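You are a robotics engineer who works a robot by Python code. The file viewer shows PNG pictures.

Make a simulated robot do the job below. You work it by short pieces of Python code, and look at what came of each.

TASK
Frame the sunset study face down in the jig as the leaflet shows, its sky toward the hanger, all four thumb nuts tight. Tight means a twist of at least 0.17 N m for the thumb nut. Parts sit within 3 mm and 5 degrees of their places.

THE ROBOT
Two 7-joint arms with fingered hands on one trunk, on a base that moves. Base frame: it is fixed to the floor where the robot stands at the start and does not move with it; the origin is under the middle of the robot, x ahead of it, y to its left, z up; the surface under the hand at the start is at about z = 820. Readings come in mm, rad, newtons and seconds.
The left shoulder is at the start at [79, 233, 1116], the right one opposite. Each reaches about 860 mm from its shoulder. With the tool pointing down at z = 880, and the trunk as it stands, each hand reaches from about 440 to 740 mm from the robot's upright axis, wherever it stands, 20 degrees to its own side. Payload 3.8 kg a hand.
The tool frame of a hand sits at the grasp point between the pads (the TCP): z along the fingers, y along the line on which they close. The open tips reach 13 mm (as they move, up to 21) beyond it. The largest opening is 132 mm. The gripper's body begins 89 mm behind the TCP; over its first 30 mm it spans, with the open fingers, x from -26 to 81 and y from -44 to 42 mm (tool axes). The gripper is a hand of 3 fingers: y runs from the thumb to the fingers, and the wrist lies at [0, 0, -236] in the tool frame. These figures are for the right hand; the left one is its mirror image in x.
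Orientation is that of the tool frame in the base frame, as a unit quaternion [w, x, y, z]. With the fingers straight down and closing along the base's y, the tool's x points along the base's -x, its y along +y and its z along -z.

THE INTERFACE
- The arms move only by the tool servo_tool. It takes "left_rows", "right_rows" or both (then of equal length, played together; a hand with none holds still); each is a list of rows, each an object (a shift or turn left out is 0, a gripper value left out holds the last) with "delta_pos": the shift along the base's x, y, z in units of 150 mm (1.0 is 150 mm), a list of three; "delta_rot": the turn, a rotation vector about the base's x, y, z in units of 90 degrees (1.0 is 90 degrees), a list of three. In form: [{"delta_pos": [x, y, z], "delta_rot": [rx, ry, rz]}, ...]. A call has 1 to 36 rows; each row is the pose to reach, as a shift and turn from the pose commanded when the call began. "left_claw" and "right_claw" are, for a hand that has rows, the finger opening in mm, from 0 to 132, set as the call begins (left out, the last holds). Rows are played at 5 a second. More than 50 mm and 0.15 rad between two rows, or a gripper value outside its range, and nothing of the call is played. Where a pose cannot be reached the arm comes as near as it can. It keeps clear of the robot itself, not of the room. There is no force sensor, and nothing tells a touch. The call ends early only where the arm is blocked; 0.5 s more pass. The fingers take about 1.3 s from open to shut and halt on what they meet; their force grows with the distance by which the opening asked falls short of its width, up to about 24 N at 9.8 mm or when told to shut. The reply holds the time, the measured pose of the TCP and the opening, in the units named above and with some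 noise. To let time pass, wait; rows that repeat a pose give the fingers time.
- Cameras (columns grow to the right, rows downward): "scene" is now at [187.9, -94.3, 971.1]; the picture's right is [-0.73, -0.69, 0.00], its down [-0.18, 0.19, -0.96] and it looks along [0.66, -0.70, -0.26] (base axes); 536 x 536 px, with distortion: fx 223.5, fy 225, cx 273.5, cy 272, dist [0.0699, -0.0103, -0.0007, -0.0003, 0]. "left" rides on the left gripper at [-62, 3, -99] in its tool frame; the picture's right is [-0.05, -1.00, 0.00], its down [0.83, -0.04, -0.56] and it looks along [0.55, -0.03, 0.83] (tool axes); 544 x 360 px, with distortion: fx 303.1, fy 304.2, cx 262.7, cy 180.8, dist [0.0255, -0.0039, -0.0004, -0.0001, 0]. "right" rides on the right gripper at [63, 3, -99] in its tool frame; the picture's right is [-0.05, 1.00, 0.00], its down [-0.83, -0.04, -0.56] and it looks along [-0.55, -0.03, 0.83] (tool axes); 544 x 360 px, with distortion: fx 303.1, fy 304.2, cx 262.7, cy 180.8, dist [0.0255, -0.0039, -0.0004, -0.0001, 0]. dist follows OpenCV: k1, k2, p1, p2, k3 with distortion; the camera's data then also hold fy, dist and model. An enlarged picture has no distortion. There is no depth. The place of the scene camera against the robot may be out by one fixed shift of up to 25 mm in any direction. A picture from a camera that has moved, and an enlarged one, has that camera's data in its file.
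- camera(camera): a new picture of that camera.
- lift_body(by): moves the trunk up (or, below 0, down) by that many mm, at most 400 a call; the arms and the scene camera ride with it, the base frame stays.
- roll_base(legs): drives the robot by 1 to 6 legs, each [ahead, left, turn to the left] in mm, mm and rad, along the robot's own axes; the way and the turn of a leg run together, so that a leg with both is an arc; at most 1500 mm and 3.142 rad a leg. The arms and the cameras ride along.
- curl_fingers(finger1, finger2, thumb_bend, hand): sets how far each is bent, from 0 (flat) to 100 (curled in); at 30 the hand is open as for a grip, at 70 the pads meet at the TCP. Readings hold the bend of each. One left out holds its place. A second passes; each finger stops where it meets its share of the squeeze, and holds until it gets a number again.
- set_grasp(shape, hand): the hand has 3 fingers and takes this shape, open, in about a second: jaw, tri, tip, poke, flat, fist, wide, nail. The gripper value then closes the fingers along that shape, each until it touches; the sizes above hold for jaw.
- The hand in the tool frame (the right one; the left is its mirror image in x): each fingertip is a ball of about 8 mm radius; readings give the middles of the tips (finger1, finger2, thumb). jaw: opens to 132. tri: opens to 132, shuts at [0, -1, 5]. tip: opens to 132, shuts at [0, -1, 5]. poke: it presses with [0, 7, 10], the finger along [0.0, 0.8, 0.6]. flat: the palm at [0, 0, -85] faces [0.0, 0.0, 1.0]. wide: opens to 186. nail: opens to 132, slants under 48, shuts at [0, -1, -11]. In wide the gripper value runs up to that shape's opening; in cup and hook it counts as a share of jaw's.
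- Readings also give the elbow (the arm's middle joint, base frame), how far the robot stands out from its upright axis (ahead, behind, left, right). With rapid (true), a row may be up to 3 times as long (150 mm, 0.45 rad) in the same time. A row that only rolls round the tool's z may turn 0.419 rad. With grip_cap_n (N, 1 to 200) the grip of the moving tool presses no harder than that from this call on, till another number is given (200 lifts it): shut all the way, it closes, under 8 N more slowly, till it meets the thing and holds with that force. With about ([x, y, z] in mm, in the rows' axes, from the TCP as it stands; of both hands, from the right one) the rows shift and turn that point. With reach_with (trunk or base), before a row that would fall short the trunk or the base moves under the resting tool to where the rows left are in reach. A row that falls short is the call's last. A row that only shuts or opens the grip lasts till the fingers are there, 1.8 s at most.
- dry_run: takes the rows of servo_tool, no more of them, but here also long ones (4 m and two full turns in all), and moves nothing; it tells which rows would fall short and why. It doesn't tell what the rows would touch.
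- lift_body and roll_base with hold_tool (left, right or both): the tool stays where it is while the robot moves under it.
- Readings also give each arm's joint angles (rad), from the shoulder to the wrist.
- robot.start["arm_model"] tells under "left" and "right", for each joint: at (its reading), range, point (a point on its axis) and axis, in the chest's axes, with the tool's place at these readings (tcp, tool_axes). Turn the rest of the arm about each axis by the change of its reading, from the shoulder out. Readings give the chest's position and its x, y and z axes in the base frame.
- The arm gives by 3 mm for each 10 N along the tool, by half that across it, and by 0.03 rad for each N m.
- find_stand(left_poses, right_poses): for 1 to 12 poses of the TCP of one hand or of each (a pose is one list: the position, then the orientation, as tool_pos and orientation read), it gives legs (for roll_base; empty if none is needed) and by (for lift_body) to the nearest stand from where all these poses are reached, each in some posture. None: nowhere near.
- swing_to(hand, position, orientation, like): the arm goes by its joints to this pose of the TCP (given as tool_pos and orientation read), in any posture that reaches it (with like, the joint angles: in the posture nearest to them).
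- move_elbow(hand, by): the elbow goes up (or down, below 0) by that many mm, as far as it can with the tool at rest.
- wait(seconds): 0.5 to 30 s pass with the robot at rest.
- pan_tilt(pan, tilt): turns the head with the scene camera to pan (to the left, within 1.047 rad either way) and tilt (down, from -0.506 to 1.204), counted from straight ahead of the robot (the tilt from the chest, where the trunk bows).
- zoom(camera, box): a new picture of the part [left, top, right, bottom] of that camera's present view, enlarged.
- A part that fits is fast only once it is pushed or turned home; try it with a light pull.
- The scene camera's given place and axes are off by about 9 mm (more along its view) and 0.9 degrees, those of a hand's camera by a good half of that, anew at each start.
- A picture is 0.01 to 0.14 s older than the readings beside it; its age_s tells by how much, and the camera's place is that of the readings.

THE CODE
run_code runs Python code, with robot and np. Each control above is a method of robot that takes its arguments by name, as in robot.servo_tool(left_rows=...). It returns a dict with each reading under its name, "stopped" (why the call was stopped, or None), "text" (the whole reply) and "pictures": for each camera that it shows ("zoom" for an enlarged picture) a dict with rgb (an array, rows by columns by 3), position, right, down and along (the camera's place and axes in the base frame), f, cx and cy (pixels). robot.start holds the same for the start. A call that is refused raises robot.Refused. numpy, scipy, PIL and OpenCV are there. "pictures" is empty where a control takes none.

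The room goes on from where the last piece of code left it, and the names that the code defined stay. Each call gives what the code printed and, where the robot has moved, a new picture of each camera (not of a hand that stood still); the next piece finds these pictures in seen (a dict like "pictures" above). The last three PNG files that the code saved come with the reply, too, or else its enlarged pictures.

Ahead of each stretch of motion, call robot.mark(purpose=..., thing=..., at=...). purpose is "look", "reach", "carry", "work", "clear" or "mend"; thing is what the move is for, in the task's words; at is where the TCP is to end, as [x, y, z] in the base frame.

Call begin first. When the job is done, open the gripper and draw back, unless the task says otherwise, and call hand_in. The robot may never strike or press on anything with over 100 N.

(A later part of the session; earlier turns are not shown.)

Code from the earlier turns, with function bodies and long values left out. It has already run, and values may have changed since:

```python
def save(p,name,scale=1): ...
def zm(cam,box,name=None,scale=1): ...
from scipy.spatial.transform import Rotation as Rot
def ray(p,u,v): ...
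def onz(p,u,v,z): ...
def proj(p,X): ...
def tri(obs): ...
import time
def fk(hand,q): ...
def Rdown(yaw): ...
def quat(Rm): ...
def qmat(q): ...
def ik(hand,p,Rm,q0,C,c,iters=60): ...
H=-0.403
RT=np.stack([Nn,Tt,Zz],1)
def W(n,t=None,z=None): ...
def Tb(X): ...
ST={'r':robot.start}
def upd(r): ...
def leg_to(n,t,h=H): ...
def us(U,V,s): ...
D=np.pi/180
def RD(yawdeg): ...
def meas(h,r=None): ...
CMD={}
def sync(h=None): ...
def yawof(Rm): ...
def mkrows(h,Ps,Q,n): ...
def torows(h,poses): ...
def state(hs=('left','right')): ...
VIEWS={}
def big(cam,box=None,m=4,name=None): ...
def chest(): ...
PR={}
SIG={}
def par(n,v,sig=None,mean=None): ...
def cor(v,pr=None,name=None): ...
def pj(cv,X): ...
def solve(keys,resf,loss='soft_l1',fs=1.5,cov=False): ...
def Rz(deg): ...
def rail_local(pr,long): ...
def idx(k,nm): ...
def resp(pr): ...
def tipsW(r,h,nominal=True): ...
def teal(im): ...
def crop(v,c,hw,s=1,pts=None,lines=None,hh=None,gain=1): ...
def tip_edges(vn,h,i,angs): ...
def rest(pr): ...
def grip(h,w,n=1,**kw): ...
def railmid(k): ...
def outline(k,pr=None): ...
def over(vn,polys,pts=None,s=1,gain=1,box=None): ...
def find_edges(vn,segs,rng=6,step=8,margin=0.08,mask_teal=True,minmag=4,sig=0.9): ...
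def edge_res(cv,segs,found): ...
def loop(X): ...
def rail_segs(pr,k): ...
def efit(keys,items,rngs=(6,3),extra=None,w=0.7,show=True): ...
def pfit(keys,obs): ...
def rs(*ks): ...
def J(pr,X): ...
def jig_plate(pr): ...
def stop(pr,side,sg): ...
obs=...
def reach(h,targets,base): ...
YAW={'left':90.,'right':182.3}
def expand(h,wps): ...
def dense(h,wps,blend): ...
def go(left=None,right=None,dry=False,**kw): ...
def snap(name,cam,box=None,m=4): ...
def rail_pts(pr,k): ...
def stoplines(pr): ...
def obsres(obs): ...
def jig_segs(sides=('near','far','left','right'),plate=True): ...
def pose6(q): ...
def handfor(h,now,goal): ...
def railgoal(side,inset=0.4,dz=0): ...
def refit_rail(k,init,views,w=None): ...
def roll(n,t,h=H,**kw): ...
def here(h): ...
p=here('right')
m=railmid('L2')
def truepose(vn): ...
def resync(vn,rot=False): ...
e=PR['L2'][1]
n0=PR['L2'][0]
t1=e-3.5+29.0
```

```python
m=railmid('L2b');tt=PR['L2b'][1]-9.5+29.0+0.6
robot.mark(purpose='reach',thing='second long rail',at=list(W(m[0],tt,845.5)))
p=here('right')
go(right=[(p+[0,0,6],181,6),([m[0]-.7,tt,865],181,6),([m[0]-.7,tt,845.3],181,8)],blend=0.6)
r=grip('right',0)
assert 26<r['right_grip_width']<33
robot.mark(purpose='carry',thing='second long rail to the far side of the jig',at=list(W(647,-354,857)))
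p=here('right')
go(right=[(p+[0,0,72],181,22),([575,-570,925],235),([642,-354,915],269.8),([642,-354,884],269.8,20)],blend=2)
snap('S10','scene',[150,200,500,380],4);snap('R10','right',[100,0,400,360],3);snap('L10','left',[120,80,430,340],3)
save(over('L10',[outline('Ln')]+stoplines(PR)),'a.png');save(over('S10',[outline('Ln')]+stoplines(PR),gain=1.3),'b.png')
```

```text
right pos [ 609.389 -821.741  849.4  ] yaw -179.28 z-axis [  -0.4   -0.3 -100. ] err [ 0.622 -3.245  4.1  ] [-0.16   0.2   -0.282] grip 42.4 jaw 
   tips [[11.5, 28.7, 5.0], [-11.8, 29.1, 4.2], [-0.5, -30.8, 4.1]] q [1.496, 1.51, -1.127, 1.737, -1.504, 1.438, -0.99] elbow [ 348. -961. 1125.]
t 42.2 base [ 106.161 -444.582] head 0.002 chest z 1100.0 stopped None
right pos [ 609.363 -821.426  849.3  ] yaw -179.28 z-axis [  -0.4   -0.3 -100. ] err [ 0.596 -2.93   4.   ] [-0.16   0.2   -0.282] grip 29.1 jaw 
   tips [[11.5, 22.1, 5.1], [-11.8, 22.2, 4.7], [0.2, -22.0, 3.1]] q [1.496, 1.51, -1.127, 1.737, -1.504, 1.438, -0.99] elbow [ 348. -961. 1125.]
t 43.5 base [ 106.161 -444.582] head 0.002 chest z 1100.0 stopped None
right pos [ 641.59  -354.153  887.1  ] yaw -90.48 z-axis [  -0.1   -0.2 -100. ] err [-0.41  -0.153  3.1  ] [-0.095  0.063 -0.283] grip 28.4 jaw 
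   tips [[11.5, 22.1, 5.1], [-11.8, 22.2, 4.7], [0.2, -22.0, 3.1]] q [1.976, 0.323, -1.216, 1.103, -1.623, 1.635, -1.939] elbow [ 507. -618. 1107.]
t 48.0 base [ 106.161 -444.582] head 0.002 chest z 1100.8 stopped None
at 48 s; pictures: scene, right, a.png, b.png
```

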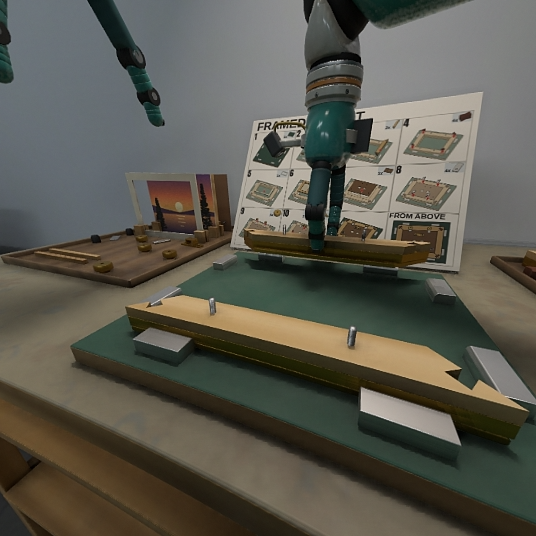

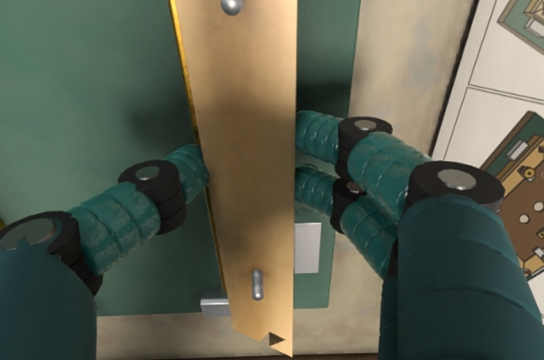

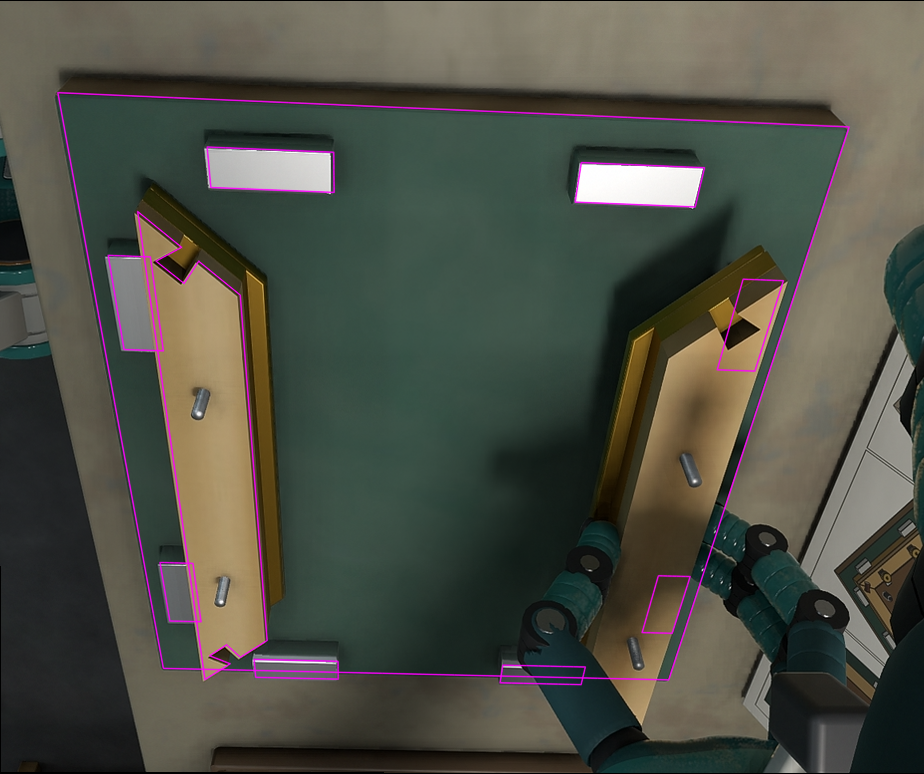

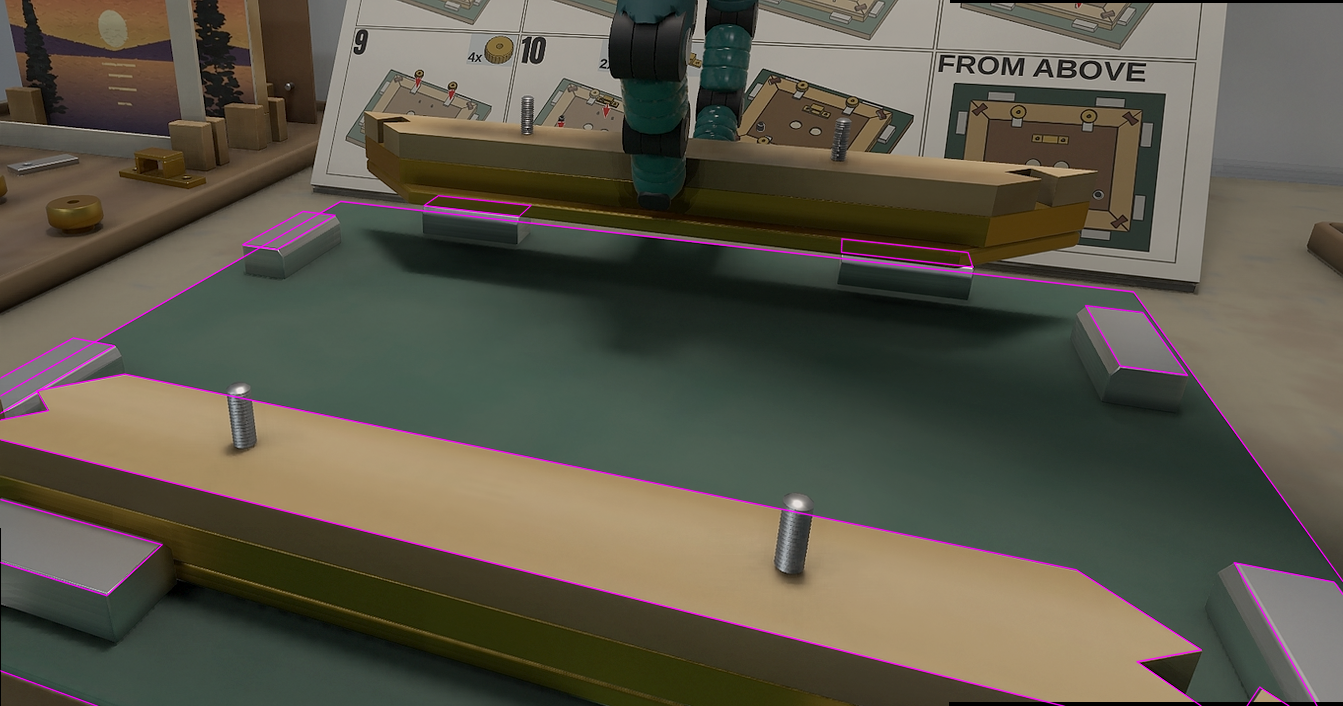

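```python
ALLS=('near','far','left','right')
def refit_rail(k,init,views,fixed=(),rngs=(10,5,2.5)):
    par(k,init,[5,5,2,5,1,1])
    it=[(vn,rs(k,*fixed)) for vn in views]+[(vn,jig_segs(s)) for vn,s in views.items()]
    efit([k]+['v_'+vn for vn in views],it,rngs=rngs)
par('Lh',[657,-354,90,889,0,0],[20,20,5,10,1,1])
pfit(['Lh'],[('L10',lambda pr:rail_pts(pr,'Lh')[[0,5]],[(786,283),(667,358)]),('S10',lambda pr:rail_pts(pr,'Lh')[[0,11,6]],[(365,113),(1097,171),(991,184)])])
refit_rail('Lh',PR['Lh'],{'S10':('near','right','left'),'L10':ALLS,'R10':('far',)},fixed=('Ln',),rngs=(6,3,2))
print(railgoal('far',0)[0],truepose('R10')[0],here('right'))
```

```text
[('Lh', array([ 661.691, -355.993,   89.787,  889.615,    0.363,    1.222]))] res [ 0.6 -3.7  1.1 -1.3 -2.4 -2.7 -0.6 -0.4  5.7  1.5]
S10 224 med|r| 0.05; L10 243 med|r| 0.01; R10 3 med|r| 0.40; S10 177 med|r| 0.23; L10 274 med|r| 0.25; R10 32 med|r| 0.44; 
Lh [ 661.442 -355.98    89.394  889.81     0.207    1.447] +- [0.129 0.149 0.067 0.108 0.039 0.199]
[ 663.052 -354.227  864.091] [ 641.912 -354.827  887.39 ] [ 642. -354.  884.]
at 48 s; pictures: none, as the robot has not moved
```

```python
im=over('R10',[outline('Lh')]+stoplines(PR),s=0.7)
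now=pose6(PR['Lh'])
p1,R1_=handfor('right',now,railgoal('far',2,14));p2,_=handfor('right',now,railgoal('far',2,1));p3,_=handfor('right',now,railgoal('far',0,-0.5))
y=YAW['right']
go(right=[(p1,R1_,12),(p2,R1_,8),(p3,R1_,2)],blend=0.8);YAW['right']=y
snap('S11','scene',[150,200,500,380],3);snap('L11','left',[120,80,430,340],3)
g=railgoal('far',0.3)[0]
refit_rail('Lf',[g[0],g[1],89.8,g[2],0,0],{'S11':('near','right','left'),'L11':ALLS},fixed=('Ln',))
print(railgoal('far',0)[0])
save(im,'a.png')
```

```text
right pos [ 642.865 -353.827  861.1  ] yaw -90.00 z-axis [   2.7   -0.3 -100. ] err [-0.885 -1.428  3.814] [ 0.018 -0.079 -0.196] grip 28.4 jaw 
   tips [[11.5, 22.1, 5.1], [-11.8, 22.2, 4.7], [0.2, -22.0, 3.1]] q [1.939, 0.318, -1.246, 1.127, -1.667, 1.583, -1.929] elbow [ 503. -621. 1093.]
t 49.1 base [ 106.161 -444.582] head 0.002 chest z 1100.8 stopped None
S11 201 med|r| 0.04; L11 247 med|r| 0.01; S11 169 med|r| 0.27; L11 327 med|r| 0.24; 
Lf [ 662.459 -354.446   89.855  864.167   -0.046   -0.025] +- [0.152 0.173 0.086 0.164 0.069 0.281]
[ 663.052 -354.227  864.091]
at 49 s; pictures: scene, right, a.png
```

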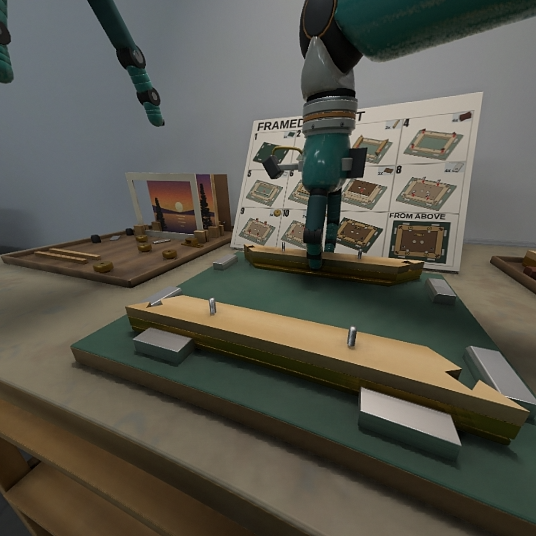

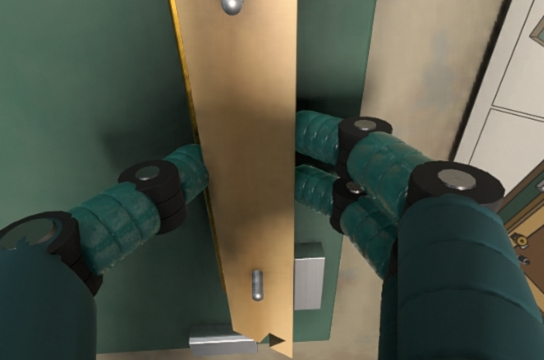

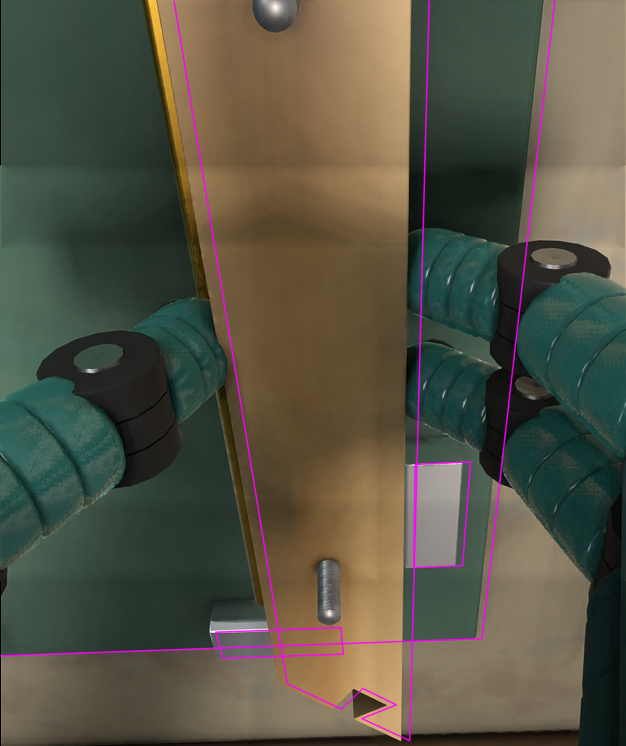

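```python
par('Lh10',PR['Lh'],[5,5,2,5,1,1]);par('Lh6',[448.163,-352.178,-89.757,889.397,-0.062,-0.846],[5,5,2,5,1,1])
pfit(['v_R10'],[('R10',lambda pr:np.vstack([rail_pts(pr,'Lh10')[[11,6]],stop(pr,'far',-1)[:2]]),np.array([(402,741),(280,682),(456,566),(462,463)])/0.7)])
# cached edge sets -> fast global fit
ITEMS=[(vn,rs('L1','L2','S1','S2')) for vn in ('R1','R2','R3','S1','S2','S3')]+[(vn,rs('L1b','L2','S1','S2')) for vn in ('R4','S4')]+[('R8',rs('L2','S2')),('R9',rs('L2b','S2'))]
ITEMS+=[('L2',jig_segs()),('L6',jig_segs()),('S6',jig_segs(('near','right'))),('R6',jig_segs(('near',))),('L6',rs('Lh6')),('S6',rs('Lh6')),('R6',rs('Lh6')),
 ('S7',rs('Ln')),('L7',rs('Ln')),('S7',jig_segs(('near','right'))),('L7',jig_segs()),
 ('S10',rs('Ln','Lh10')),('L10',rs('Ln','Lh10')),('R10',rs('Lh10')),('S10',jig_segs(('near','right','left'))),('L10',jig_segs()),('R10',jig_segs(('far',))),
 ('S11',rs('Ln','Lf')),('L11',rs('Ln','Lf')),('S11',jig_segs(('near','right','left'))),('L11',jig_segs())]
PR['L2']=np.array([608.5,-856.9,-0.13]);PR['S2']=np.array([569,-867.4,179.76])
for vn,ks in (('R1',0),('R2',0),('R3',0),('S1',0),('S2',0),('S3',0),('R8',1)):
    efit(['v_'+vn],[(vn,rs('L2','S2','S1') if ks else rs('L1','L2','S1','S2'))],rngs=(10,4),show=False)
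for vn in ('R4','S4'): efit(['v_'+vn],[(vn,rs('L2','S2','S1'))],rngs=(12,5),show=False)
efit(['L1b'],[(vn,rs('L1b')) for vn in ('R4','S4')],rngs=(12,5),show=False)
efit(['v_R9','L2b'],[('R9',rs('L2b','S2'))],rngs=(12,5),show=False)
def gfit(keys,items,rng=3,extra=None,iters=6,w=0.7,fs=0.8):
    """Gauss-Newton with per-item dependency detection"""
    F=[find_edges(vn,fn(PR),rng) for vn,fn in items]
    class Tr(dict):
        def __getitem__(s,k): s.used.add(k);return dict.__getitem__(s,k)
    fns=[(lambda pr,vn=vn,fn=fn,f=f:edge_res(cor(vn,pr),fn(pr),f)*w) for (vn,fn),f in zip(items,F)]+list(extra or [])
    sz=[len(PR[k]) for k in keys];ed=dict(zip(keys,np.r_[0,np.cumsum(sz)]));N=sum(sz)
    for it in range(iters):
        A=np.zeros((N,N));b=np.zeros(N)
        for f in fns:
            tr=Tr(PR);tr.used=set();r0=f(tr)
            if not len(r0):continue
            cols=[];Jm=[]
            for k in tr.used&set(keys):
                for i in range(len(PR[k])):
                    pr=dict(PR);x=PR[k].copy();x[i]+=1e-5;pr[k]=x;Jm.append((f(pr)-r0)/1e-5);cols.append(ed[k]+i)
            if not cols: continue
            Jm=np.array(Jm).T;wt=1/(1+(r0/fs)**2)
            A[np.ix_(cols,cols)]+=Jm.T@(Jm*wt[:,None]);b[cols]+=Jm.T@(r0*wt)
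        for k in keys:
            sl=np.arange(ed[k],ed[k]+len(PR[k]))
            if k in SIG: s=np.ones(len(sl))/SIG[k][1]**2;A[sl,sl]+=s;b[sl]+=s*(PR[k]-SIG[k][0])
            else: A[sl,sl]+=1e-4
        dx=-np.linalg.solve(A,b)
        for k in keys: PR[k]=PR[k]+dx[ed[k]:ed[k]+len(PR[k])]
    sd=np.sqrt(np.diag(np.linalg.inv(A)))
    stat=[(vn,len(r),round(float(np.median(np.abs(r)))/w,2) if len(r) else None) for (vn,_),r in zip(items,[f(PR) for f in fns[:len(items)]])]
    return {k:sd[ed[k]:ed[k]+len(PR[k])] for k in keys},stat
def efit(keys,items,rngs=(6,3),extra=None,show=True):
    for rng in rngs: sd,stat=gfit(keys,items,rng,extra=[extra] if callable(extra) else extra,iters=5)
    if show:
        print(stat)
        for k in keys:
            if not k.startswith('v_'):print(k,PR[k],'+-',sd[k])
GK=['cal_right','cal_left','cal_scene','shift','raild','ztop','tipm','jig','jigd','L1','L1b','L2','L2b','S1','S2','Lh6','Lh10','Ln','Lf']
t0=time.time()
efit(GK+['v_'+v for v in set(i[0] for i in ITEMS)]+['v_R0z','v_S0'],ITEMS,rngs=(4,2.5),extra=[rest,obsres(obs[3:])]);print(time.time()-t0)
for vn in ('R1','R2','R3','R4','R6','R8','R9','R10','L2','L6','L7','L10','L11'): print(vn,truepose(vn)[0]-Tb(meas(VIEWS[vn]['cam'],VIEWS[vn]['r'])[0]),PR['v_'+vn][:3]*1000)
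```

```text
[('v_R10', array([ 0.   ,  0.001, -0.001,  2.084,  0.284, -0.817]))] res [ 0.5 -1.4 -0.1  2.  -0.8 -0.3  1.  -0.4]
[('R1', 576, 0.03), ('R2', 392, 0.03), ('R3', 383, 0.03), ('S1', 402, 0.01), ('S2', 405, 0.01), ('S3', 402, 0.01), ('R4', 211, 0.03), ('S4', 300, 0.02), ('R8', 240, 0.04), ('R9', 188, 0.2), ('L2', 380, 0.25), ('L6', 334, 0.26), ('S6', 222, 0.05), ('R6', 65, 0.23), ('L6', 138, 0.03), ('S6', 134, 0.02), ('R6', 108, 0.21), ('S7', 133, 0.02), ('L7', 108, 0.01), ('S7', 213, 0.21), ('L7', 317, 0.24), ('S10', 227, 0.06), ('L10', 242, 0.01), ('R10', 109, 0.04), ('S10', 173, 0.23), ('L10', 273, 0.25), ('R10', 62, 0.03), ('S11', 198, 0.02), ('L11', 248, 0.01), ('S11', 162, 0.24), ('L11', 320, 0.23)]
cal_right [0.007 0.005 0.001 4.393 2.445 2.785] +- [0.001 0.001 0.002 0.35  0.687 0.976]
cal_left [0.001 0.004 0.002 3.652 0.554 0.293] +- [0.001 0.001 0.002 0.793 0.851 1.089]
cal_scene [ 0.004 -0.014  0.001 -1.386 -6.871  5.735] +- [0.001 0.002 0.001 1.089 5.895 2.185]
shift [-7.058 -6.274  8.416] +- [0.818 1.037 6.243]
raild [267.644 217.633  32.949  23.155   3.889   6.403  11.164  55.1    16.7    12.4  ] +- [0.191 0.164 0.027 0.028 0.028 0.028 0.023 0.2   0.2   0.2  ]
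ztop [850.591] +- [1.134]
tipm [7.603 0.743 0.318] +- [0.21  0.294 1.129]
jig [ 552.389 -353.394  837.225   -0.245] +- [0.494 0.502 1.151 0.117]
jigd [140.073 164.761  85.052  65.212  21.879 111.09  135.864  16.473  12.501   2.   ] +- [0.127 0.142 0.077 0.067 0.027 1.743 1.744 1.741 0.039 1.   ]
L1 [ 582.59  -792.413    2.225] +- [0.198 0.13  0.116]
L1b [ 629.426 -801.698    2.237] +- [0.231 0.176 0.124]
L2 [ 608.657 -856.592   -0.116] +- [0.23  0.15  0.116]
L2b [ 608.851 -839.147    1.093] +- [0.307 0.207 0.141]
S1 [ 701.493 -654.022  180.522] +- [0.358 0.281 0.118]
S2 [ 569.004 -867.028  179.763] +- [0.242 0.158 0.117]
Lh6 [ 447.22  -351.729  -89.784  889.018   -0.06    -0.866] +- [0.497 0.531 0.12  1.15  0.023 0.147]
Lh10 [ 660.374 -355.645   89.343  889.461    0.215    1.432] +- [0.506 0.577 0.123 1.152 0.031 0.171]
Ln [ 442.756 -353.048  -90.237  863.915    0.013    0.024] +- [0.501 0.532 0.119 1.151 0.024 0.105]
Lf [ 661.447 -354.099   89.822  863.803   -0.037    0.   ] +- [0.526 0.593 0.145 1.16  0.07  0.282]
16.310954809188843
R1 [-0.537  0.416  0.367] [ 0.225 -0.126  1.125]
R2 [-0.661 -0.063  0.523] [-0.24   1.176 -1.385]
R3 [-0.723  0.662  0.043] [-0.758 -0.526  0.271]
R4 [-0.42   0.551  0.329] [ 0.066 -0.637 -0.199]
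R6 [-0.541 -0.084 -0.447] [0.346 1.228 0.6  ]
R8 [-0.376  0.094 -0.739] [-0.437 -0.265 -0.439]
R9 [-0.166  0.518 -0.766] [ 0.614 -0.994  0.196]
R10 [1.003 0.034 0.33 ] [ 0.7    0.521 -0.593]
L2 [-0.933  0.297  0.617] [ 0.653 -0.541  0.659]
L6 [ 0.139 -0.012  0.364] [-0.653  0.606 -0.608]
L7 [ 0.265 -0.163  0.48 ] [-0.637  0.454 -0.577]
L10 [ 0.333 -0.076 -0.683] [ 0.319 -0.194  0.323]
L11 [ 0.36  -0.063 -0.777] [ 0.343 -0.172  0.28 ]
at 49 s; pictures: none, as the robot has not moved
```

```python
CMD['right']=(CMD['right'][0]+W(0,-0.7,3.2),CMD['right'][1]);RH=26.6
def railgoal(side,inset=0.4,dz=0):
    a={'near':-90,'far':90,'left':180,'right':0}[side];half=109.35 if side in('near','far') else 134.35
    return J(PR,Rz(a)@[0,-(half-inset),RH+dz]),Rz(a+PR['jig'][3])
robot.mark(purpose='clear',thing='second long rail',at=list(W(643,-354,900)))
grip('right',46)
m=railmid('S1');p=here('right')
robot.mark(purpose='reach',thing='first short rail',at=list(W(m[0],m[1],846)))
go(right=[(p+[0,0,55],None,22),([620,-520,930],225),([m[0],m[1],915],180.5),([m[0],m[1],876],180.5,18)],blend=2,rc=46)
snap('R12','right',None,2)
par('S1b',PR['S1'],[10,10,3])
efit(['S1b'],[('R12',rs('S1b'))],rngs=(12,5,2.5))
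save(over('R12',[outline('S1b')]),'a.png')
```

```text
right pos [ 643.326 -352.869  860.2  ] yaw -90.00 z-axis [   2.7   -0.3 -100. ] err [-0.424  0.23  -0.286] [ 0.018 -0.079 -0.196] grip 45.4 jaw 
   tips [[11.8, 31.4, 5.3], [-12.1, 30.8, 6.3], [-0.4, -30.8, 4.9]] q [1.937, 0.318, -1.248, 1.129, -1.667, 1.581, -1.929] elbow [ 503. -622. 1095.]
t 50.3 base [ 106.161 -444.582] head 0.002 chest z 1100.8 stopped None
right pos [ 700.352 -672.512  875.7  ] yaw -179.64 z-axis [  -0.3   -0.7 -100. ] err [-1.291 -2.016 -0.3  ] [-0.384  0.154 -0.142] grip 45.4 jaw 
   tips [[11.8, 31.4, 5.3], [-12.1, 30.8, 6.3], [-0.4, -30.8, 4.9]] q [1.721, 1.023, -1.138, 1.389, -1.602, 1.616, -0.834] elbow [ 464. -851. 1098.]
t 54.5 base [ 106.161 -444.582] head 0.002 chest z 1100.8 stopped None
[('R12', 109, 0.02)]
S1b [ 704.058 -653.521  180.463] +- [0.105 0.043 0.05 ]
at 55 s; pictures: scene, right, a.png
```

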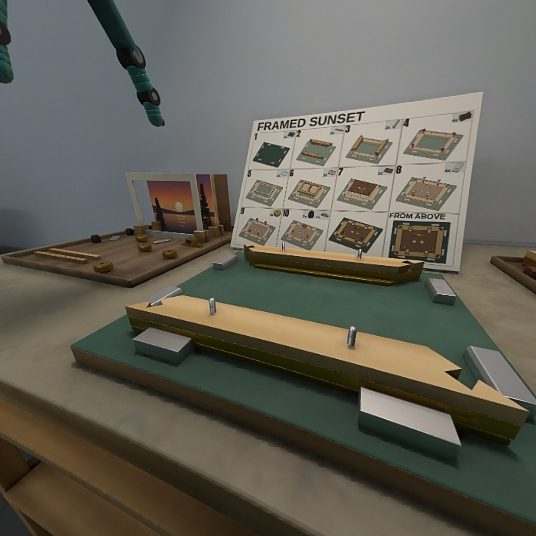

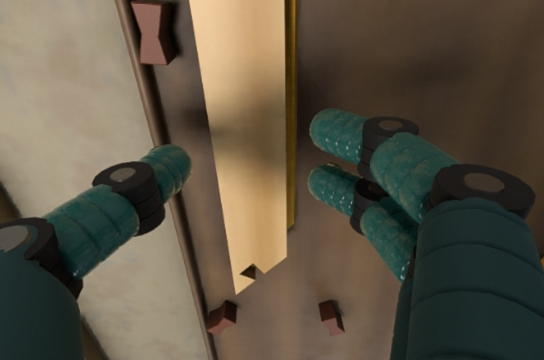

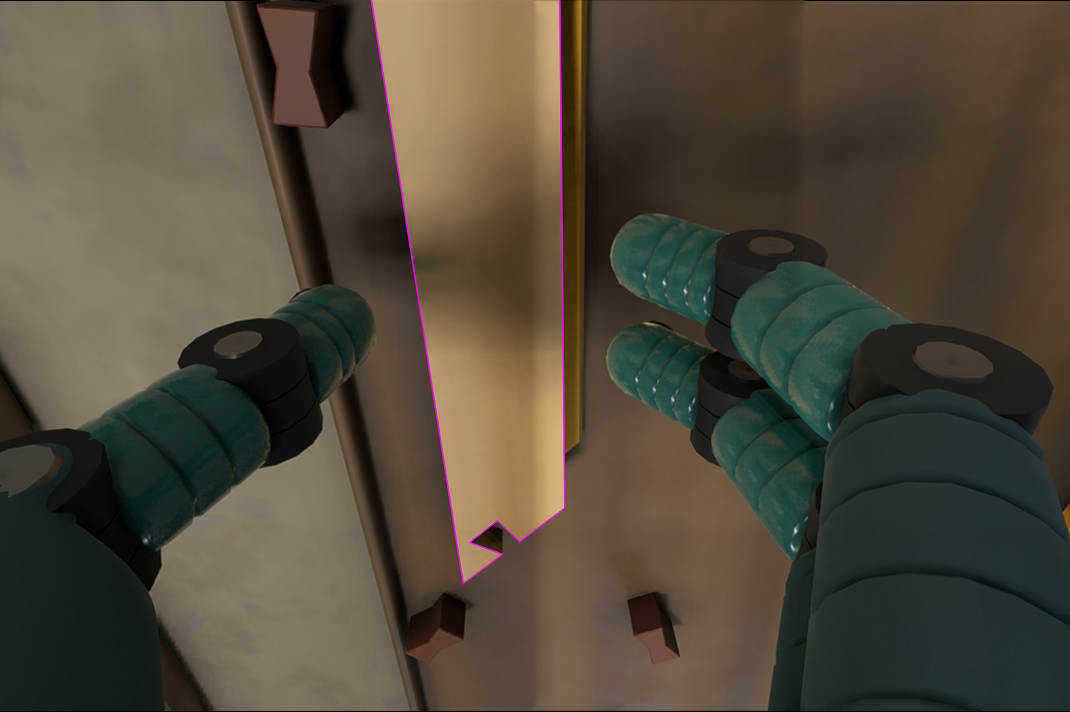

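```python
p=here('right')+[2.3,2.2,0]
go(right=[([p[0],p[1],846.3],180.6,12)],blend=1)
r=grip('right',0);assert 26<r['right_grip_width']<33
robot.mark(purpose='carry',thing='first short rail to the left side of the jig',at=list(W(553,-235.5,858)))
go(right=[([p[0],p[1],905],180.6,22),([575,-600,928],180),([553,-232,928],179.9),([553,-232,894],179.9,18)],left=[([545,-85,1030],90)],blend=2)
snap('S13','scene',[90,190,400,380],4);snap('R13','right',[60,0,480,360],2);snap('L13','left',[100,60,440,340],3)
par('Sh',[553,-215.5,179.8,898.5,0,0],[20,20,5,10,1,1])
save(over('L13',[outline('Ln'),outline('Lf'),outline('Sh')]),'a.png');save(over('S13',[outline('Ln'),outline('Lf'),outline('Sh')],gain=1.3),'b.png');save(over('R13',[outline('Ln'),outline('Lf'),outline('Sh')],gain=1.3),'c.png')
```

```text
right pos [ 703.903 -669.367  846.7  ] yaw -179.51 z-axis [  -0.1   -0.6 -100. ] err [-0.04  -1.072  0.4  ] [-0.36   0.042 -0.107] grip 45.4 jaw 
   tips [[11.8, 31.4, 5.3], [-12.1, 30.8, 6.3], [-0.4, -30.8, 4.9]] q [1.682, 0.998, -1.154, 1.368, -1.632, 1.567, -0.841] elbow [ 463. -846. 1088.]
t 55.7 base [ 106.161 -444.582] head 0.002 chest z 1100.8 stopped None
right pos [ 703.772 -669.315  846.3  ] yaw -179.51 z-axis [  -0.1   -0.6 -100. ] err [-0.171 -1.019  0.   ] [-0.36   0.042 -0.107] grip 27.7 jaw 
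   tips [[12.1, 22.1, 5.0], [-12.0, 21.6, 4.4], [0.2, -22.2, 4.1]] q [1.681, 0.998, -1.154, 1.37, -1.632, 1.567, -0.841] elbow [ 463. -846. 1088.]
t 57.2 base [ 106.161 -444.582] head 0.002 chest z 1100.8 stopped None
left pos [ 545.813  -84.622 1030.7  ] yaw 89.68 z-axis [   0.4    0.2 -100. ] err [0.813 0.378 0.7  ] [ 0.128 -0.222 -0.324] grip 131.8 jaw 
   tips [[-12.0, 74.1, 4.9], [11.4, 74.7, 5.4], [0.2, -75.3, 3.7]] q [1.984, 1.714, -1.22, 1.901, -1.222, 1.745, 0.679] elbow [ 307.   79. 1206.]
right pos [ 553.74  -232.239  893.9  ] yaw -179.98 z-axis [   0.    0. -100.] err [ 0.74  -0.239 -0.1  ] [0.    0.    0.121] grip 27.8 jaw 
   tips [[12.1, 22.1, 5.0], [-12.0, 21.6, 4.4], [0.2, -22.2, 4.1]] q [2.093, 0.012, -1.23, 0.958, -1.593, 1.616, -0.19] elbow [ 470. -519. 1115.]
t 61.7 base [ 106.161 -444.582] head 0.002 chest z 1100.8 stopped None
at 62 s; pictures: scene, right, left, a.png, b.png, c.png
```

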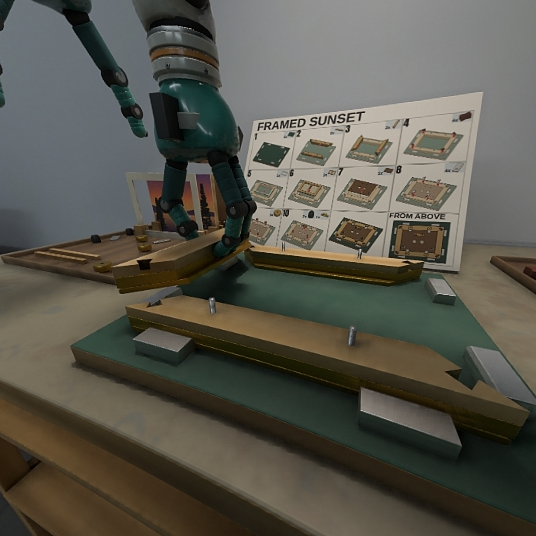

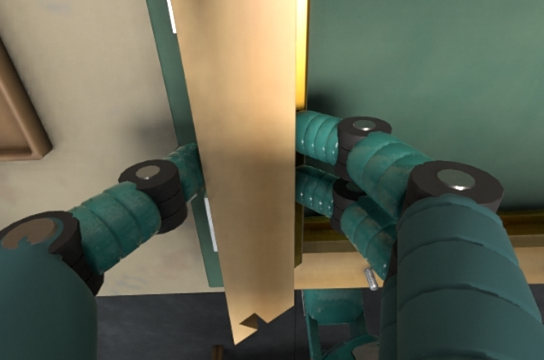

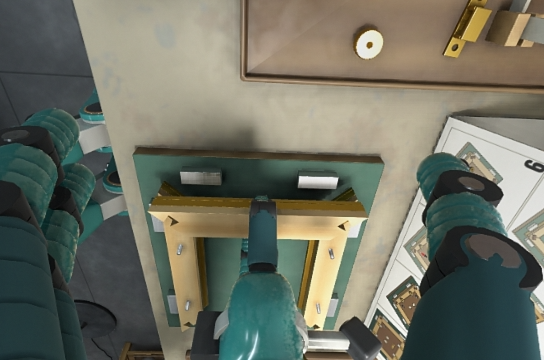

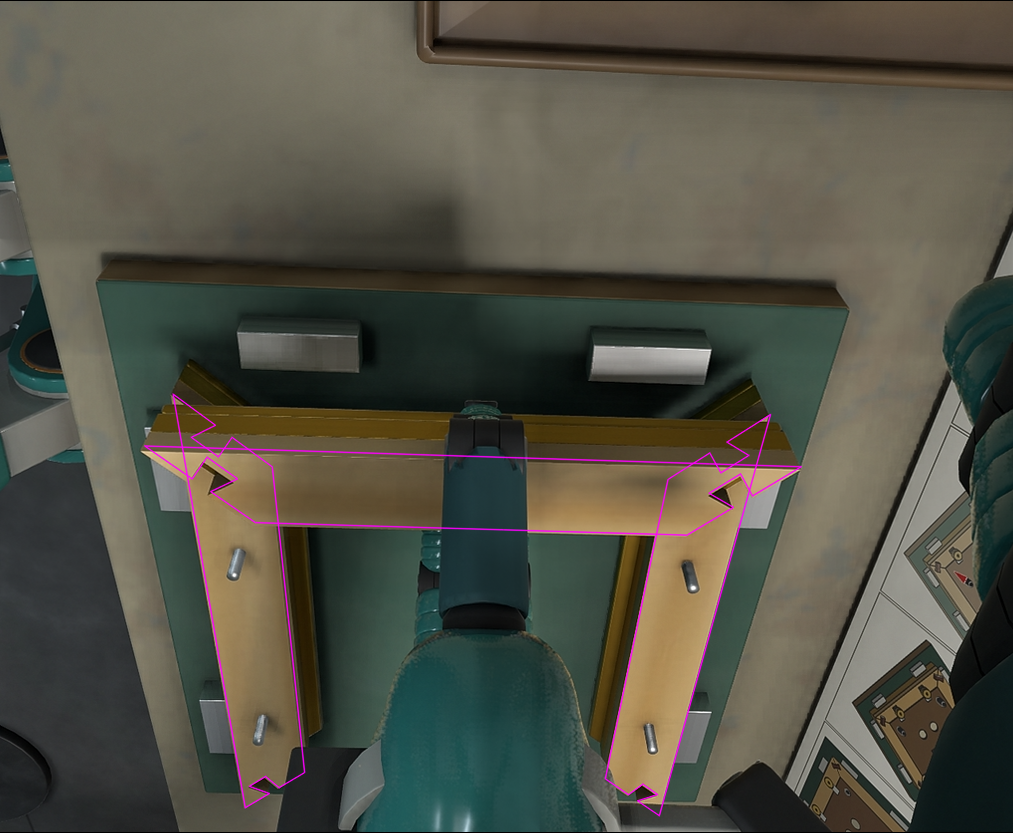

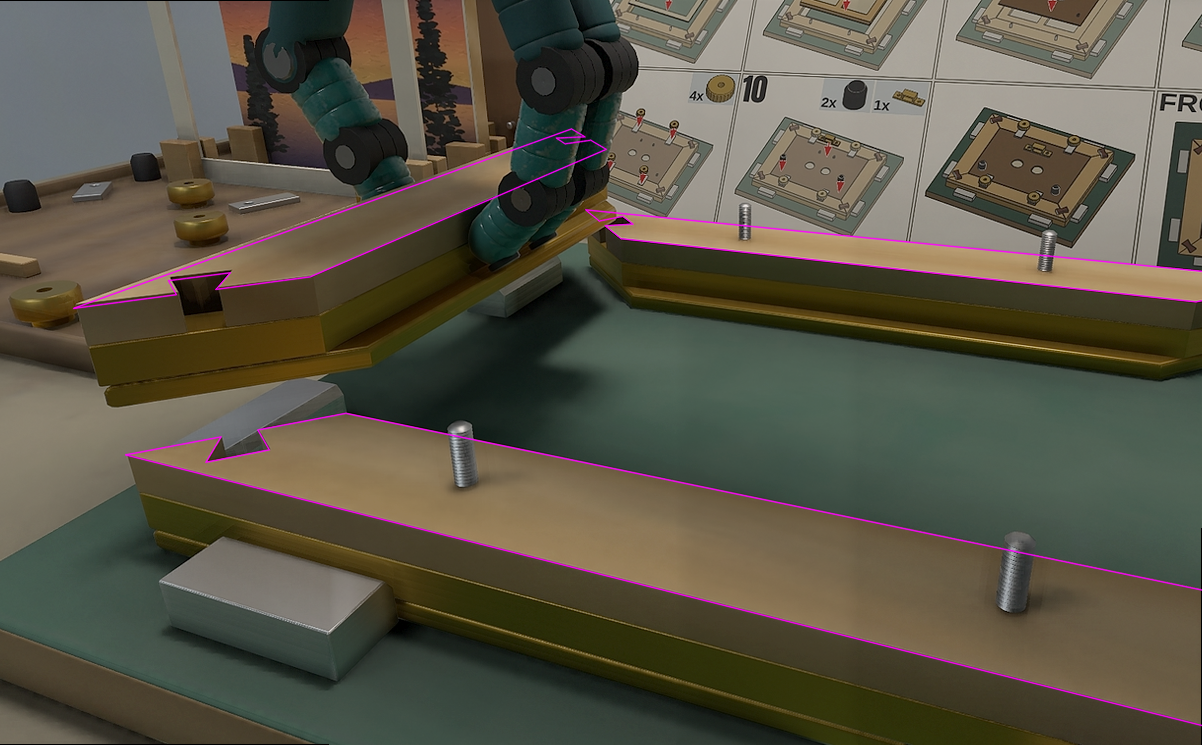

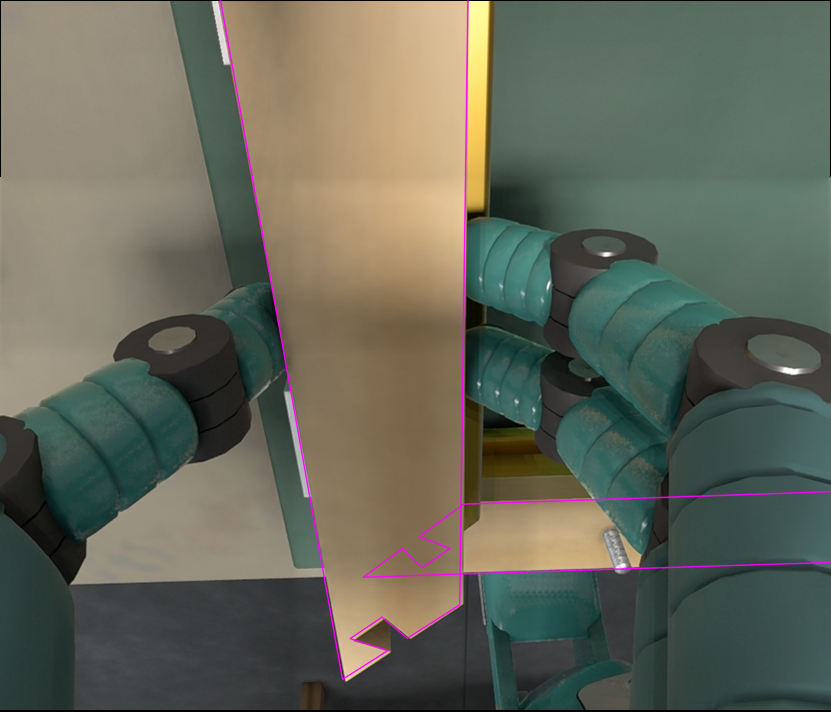

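```python
for k in ('Ln','Lf'): SIG[k]=(PR[k].copy(),np.array([1,1,.5,.1,.05,.05]))
efit(['Sh','v_S13','v_L13','v_R13'],[(vn,rs('Sh','Ln','Lf')) for vn in ('S13','L13','R13')]+[('L13',jig_segs(('left',))),('S13',jig_segs(('near',),False))],rngs=(8,4,2.5))
def place_short(side,k):
    now=pose6(PR[k])
    p1,R1_=handfor('right',now,railgoal(side,-2.5,31));p2,_=handfor('right',now,railgoal(side,-2.5,17));p3,_=handfor('right',now,railgoal(side,0,14.5));p4,_=handfor('right',now,railgoal(side,0.1,-0.6))
    y=YAW['right'];print(here('right'),p1,p4)
    go(right=[(p1,R1_,6),(p2,R1_,7),(p3,R1_,3),(p4,R1_,5)],blend=0.6);YAW['right']=y
place_short('left','Sh')
snap('S14','scene',[90,190,400,380],3);snap('L14','left',[100,60,440,340],3)
g=railgoal('left',0.1)[0];par('Sl',[g[0],g[1],179.75,g[2],0,0],[5,5,2,5,1,1])
efit(['Sl','Ln','Lf','v_S14','v_L14'],[(vn,rs('Sl','Ln','Lf')) for vn in ('S14','L14')]+[('L14',jig_segs(('left',))),('S14',jig_segs(('near',),False))],rngs=(5,2.5));print(g)
save(over('L14',[],box=[100,250,900,830],s=1.5),'a.png')
```

```text
[('S13', 249, 0.02), ('L13', 305, 0.24), ('R13', 125, 0.02), ('L13', 149, 0.26), ('S13', 36, 0.25)]
Sh [ 552.656 -215.907  180.147  899.909    1.416   -0.159] +- [0.098 0.108 0.054 0.1   0.157 0.05 ]
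[ 553. -232.  894.] [ 553.191 -232.781  889.315] [ 553.18  -235.381  857.715]
right pos [ 552.907 -235.638  858.9  ] yaw 179.44 z-axis [  -0.7   -2.6 -100. ] err [-0.273 -0.258  1.185] [-0.068  0.235 -0.074] grip 27.8 jaw 
   tips [[12.1, 22.1, 5.0], [-12.0, 21.6, 4.4], [0.2, -22.2, 4.1]] q [2.046, -0.012, -1.276, 0.937, -1.618, 1.587, -0.188] elbow [ 467. -515. 1100.]
t 63.5 base [ 106.161 -444.582] head 0.002 chest z 1100.8 stopped None
[('S14', 227, 0.03), ('L14', 402, 0.18), ('L14', 147, 0.27), ('S14', 46, 0.24)]
Sl [ 551.945 -219.615  179.432  863.848   -0.356   -0.023] +- [0.119 0.134 0.085 0.15  0.246 0.085]
Ln [ 442.713 -353.178  -90.248  863.922    0.007    0.018] +- [0.113 0.145 0.06  0.072 0.035 0.049]
Lf [ 661.639 -354.468   89.701  863.819   -0.044    0.003] +- [0.139 0.218 0.069 0.094 0.04  0.049]
[ 552.963 -219.145  863.825]
at 64 s; pictures: scene, right, a.png
```

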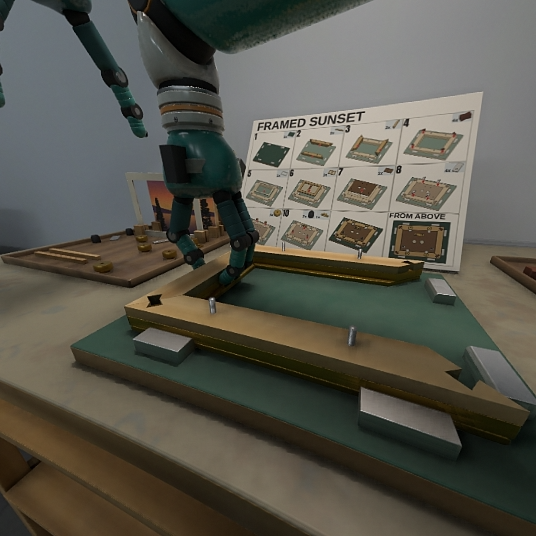

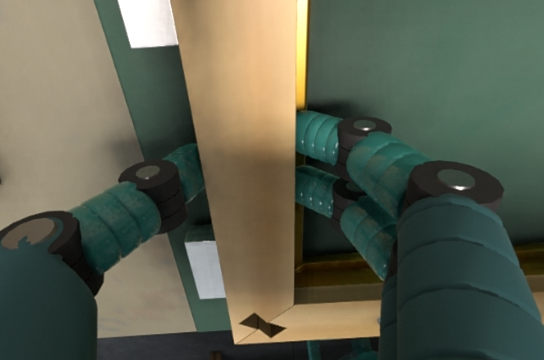

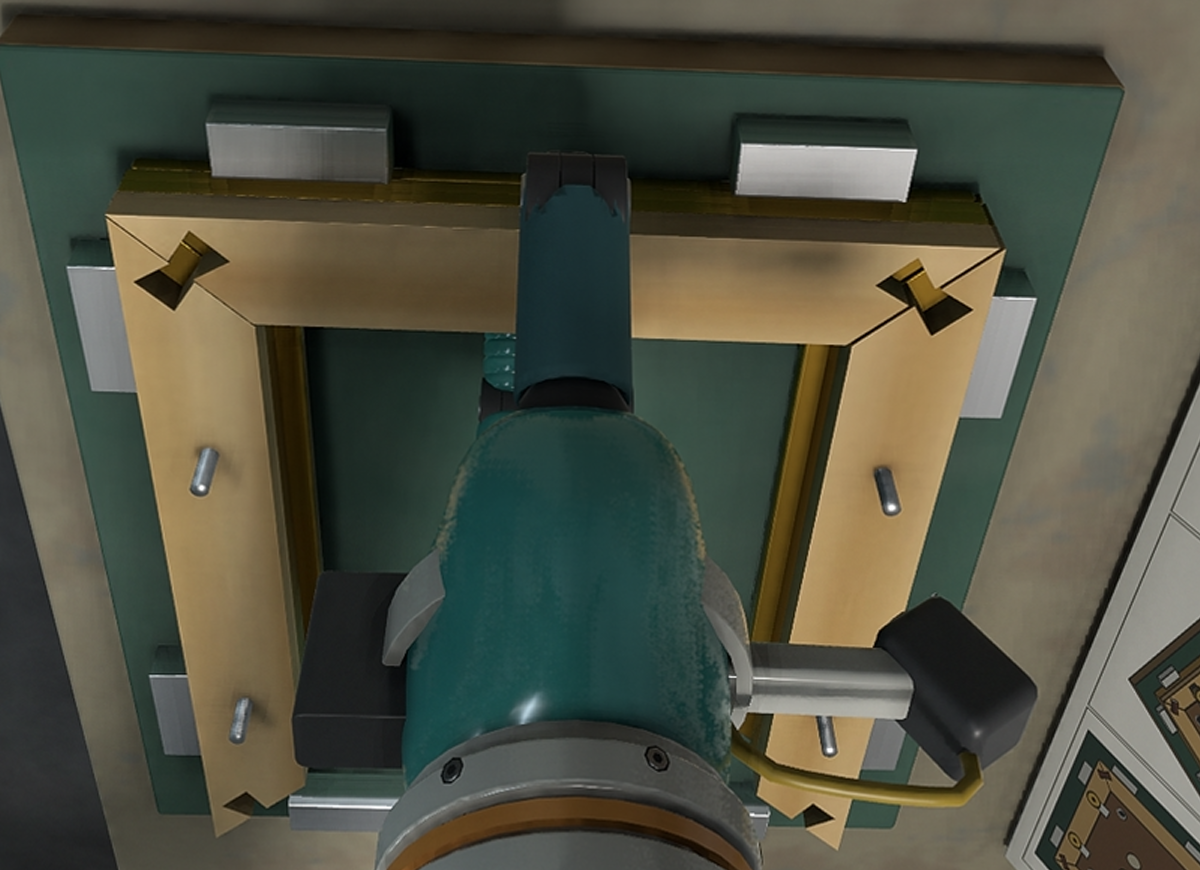

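```python
cv=cor('R1')
for uv in [(222,255),(355,925),(1112,215),(942,915)]: print(onz(cv,*uv,834))
robot.mark(purpose='clear',thing='first short rail',at=list(W(553,-235,905)))
grip('right',46)
m=railmid('S2');p=here('right')
robot.mark(purpose='reach',thing='second short rail',at=list(W(m[0],m[1],847)))
wp=[(p+[0,0,62],None,22),([m[0],m[1],925],-0.2),([m[0],m[1],876],-0.2,18)]
go(right=wp,dry=True)
go(right=wp,blend=2,rc=43)
snap('R15','right',None,2)
par('S2b',PR['S2'],[10,10,3])
efit(['S2b'],[('R15',rs('S2b'))],rngs=(12,5,2.5));print(railmid('S2b'))
save(over('R15',[outline('S2b')]),'a.png')
```

```text
[ 431.034 -913.962  834.   ]
[ 810.101 -917.735  834.   ]
[ 430.417 -625.098  834.   ]
[ 816.746 -625.504  834.   ]
right pos [ 552.762 -235.809  857.3  ] yaw 179.44 z-axis [  -0.7   -2.6 -100. ] err [-0.418 -0.428 -0.415] [-0.068  0.235 -0.074] grip 45.7 jaw 
   tips [[12.4, 31.2, 5.7], [-12.2, 30.4, 6.1], [-0.3, -31.9, 3.9]] q [2.042, -0.012, -1.278, 0.939, -1.618, 1.587, -0.188] elbow [ 468. -516. 1099.]
t 64.7 base [ 106.161 -444.582] head 0.002 chest z 1100.7 stopped None
31 rows; every row is in reach
right fingertips at the last pose, as now bent (base frame): [[177.0, -1004.0, 870.0], [199.0, -1013.0, 870.0], [163.0, -1066.0, 872.0]]
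right pos [ 569.366 -884.679  874.   ] yaw 0.02 z-axis [   0.1    0.4 -100. ] err [ 0.43  -1.176 -2.   ] [ 0.247 -0.067  0.221] grip 42.7 jaw 
   tips [[12.4, 29.5, 5.0], [-12.3, 30.1, 4.9], [-0.3, -30.1, 4.0]] q [1.426, 1.724, -1.114, 1.789, -1.407, 1.388, 2.007] elbow [ 290. -981. 1161.]
t 71.3 base [ 106.161 -444.582] head 0.002 chest z 1103.4 stopped None
[('R15', 111, 0.03)]
S2b [ 568.908 -867.225  179.683] +- [0.104 0.042 0.05 ]
[ 568.817 -883.699    0.   ]
at 71 s; pictures: scene, right, a.png
```

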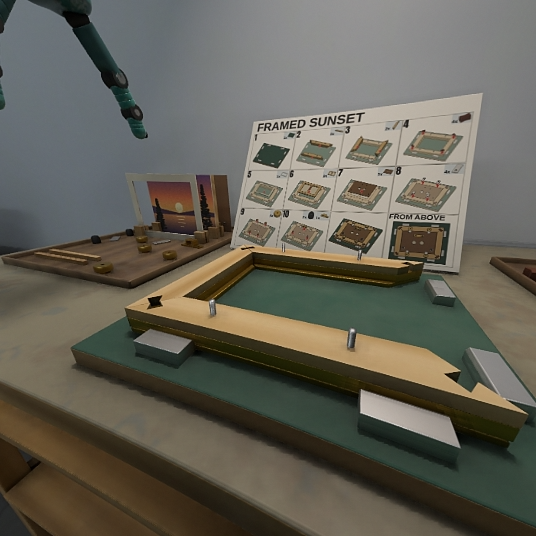

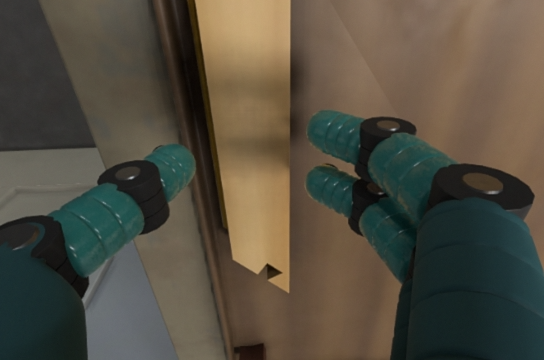

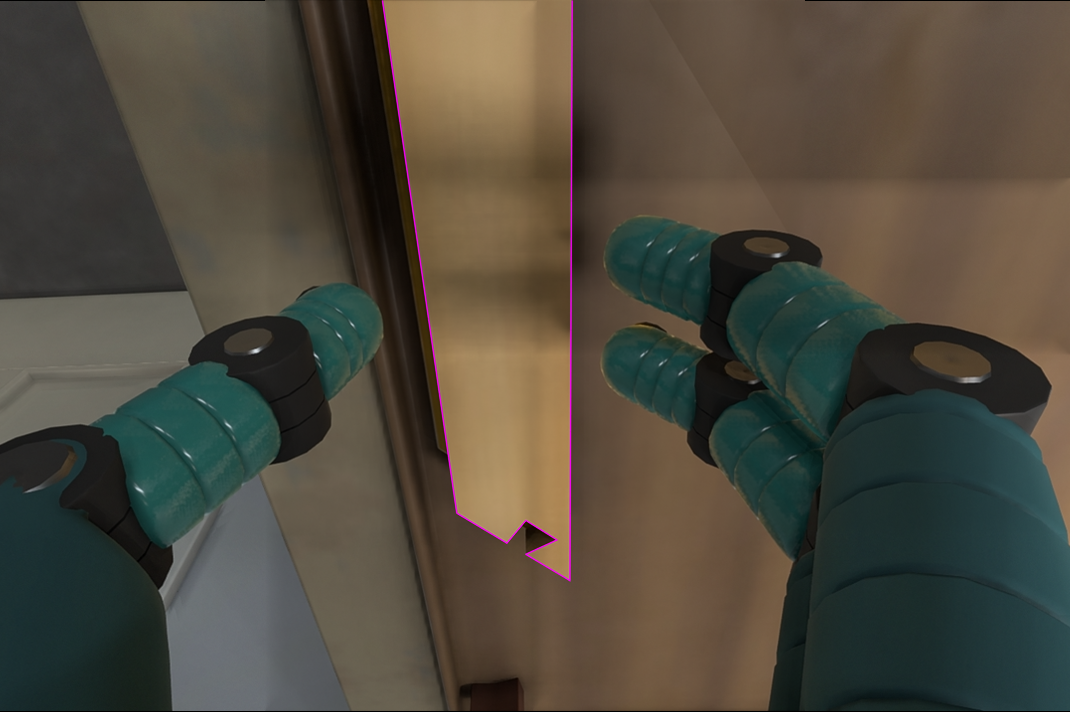

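```python
p=here('right')+[0,0.6,0]
go(right=[([p[0],p[1],849.5],-0.3,12)],blend=1)
r=grip('right',0);assert 25<r['right_grip_width']<33
robot.mark(purpose='carry',thing='second short rail to the right side of the jig',at=list(W(552,-471,861)))
go(right=[([p[0],p[1],905],-0.3,22),([552,-560,930],165),([551.8,-474.5,930],179.75),([551.8,-474.5,897],179.75,18)],blend=2)
snap('S16','scene',[340,200,536,460],4);snap('R16','right',[60,0,480,360],2);snap('L16','left',[100,100,440,360],3)
par('Sh',[551.8,-491,-0.25,898.5,0,0],[20,20,5,10,1,1])
O=[outline(k) for k in ('Ln','Lf','Sl','Sh')]
save(over('L16',O),'a.png');save(over('S16',O,gain=1.3),'b.png');save(over('R16',O,gain=1.3),'c.png')
```

```text
right pos [ 568.523 -886.017  848.3  ] yaw -0.45 z-axis [  -0.     0.2 -100. ] err [-0.413 -3.114 -1.2  ] [ 0.112  0.023 -0.151] grip 42.7 jaw 
   tips [[12.4, 29.5, 5.0], [-12.3, 30.1, 4.9], [-0.3, -30.1, 4.0]] q [1.382, 1.702, -1.131, 1.782, -1.436, 1.332, 2.019] elbow [ 295. -982. 1152.]
t 72.5 base [ 106.161 -444.582] head 0.002 chest z 1103.4 stopped None
right pos [ 568.445 -885.833  848.   ] yaw -0.45 z-axis [   0.2    0.2 -100. ] err [-0.492 -2.93  -1.5  ] [ 0.135 -0.09  -0.151] grip 29.9 jaw 
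   tips [[11.9, 23.2, 5.0], [-12.1, 22.6, 5.7], [0.3, -21.5, 4.2]] q [1.382, 1.702, -1.131, 1.784, -1.436, 1.33, 2.019] elbow [ 295. -982. 1152.]
t 73.6 base [ 106.161 -444.582] head 0.002 chest z 1103.4 stopped None
right pos [ 551.363 -475.782  895.2  ] yaw 179.33 z-axis [   0.5    0.3 -100. ] err [-0.437 -1.282 -1.8  ] [ 0.18  -0.314 -0.425] grip 29.7 jaw 
   tips [[11.9, 23.2, 5.0], [-12.1, 22.6, 5.7], [-0.3, -21.0, 2.7]] q [1.819, 0.761, -1.15, 1.862, -1.58, 1.669, -0.07] elbow [ 498. -771. 1097.]
t 80.1 base [ 106.161 -444.582] head 0.002 chest z 1103.6 stopped None
at 80 s; pictures: scene, right, a.png, b.png, c.png
```

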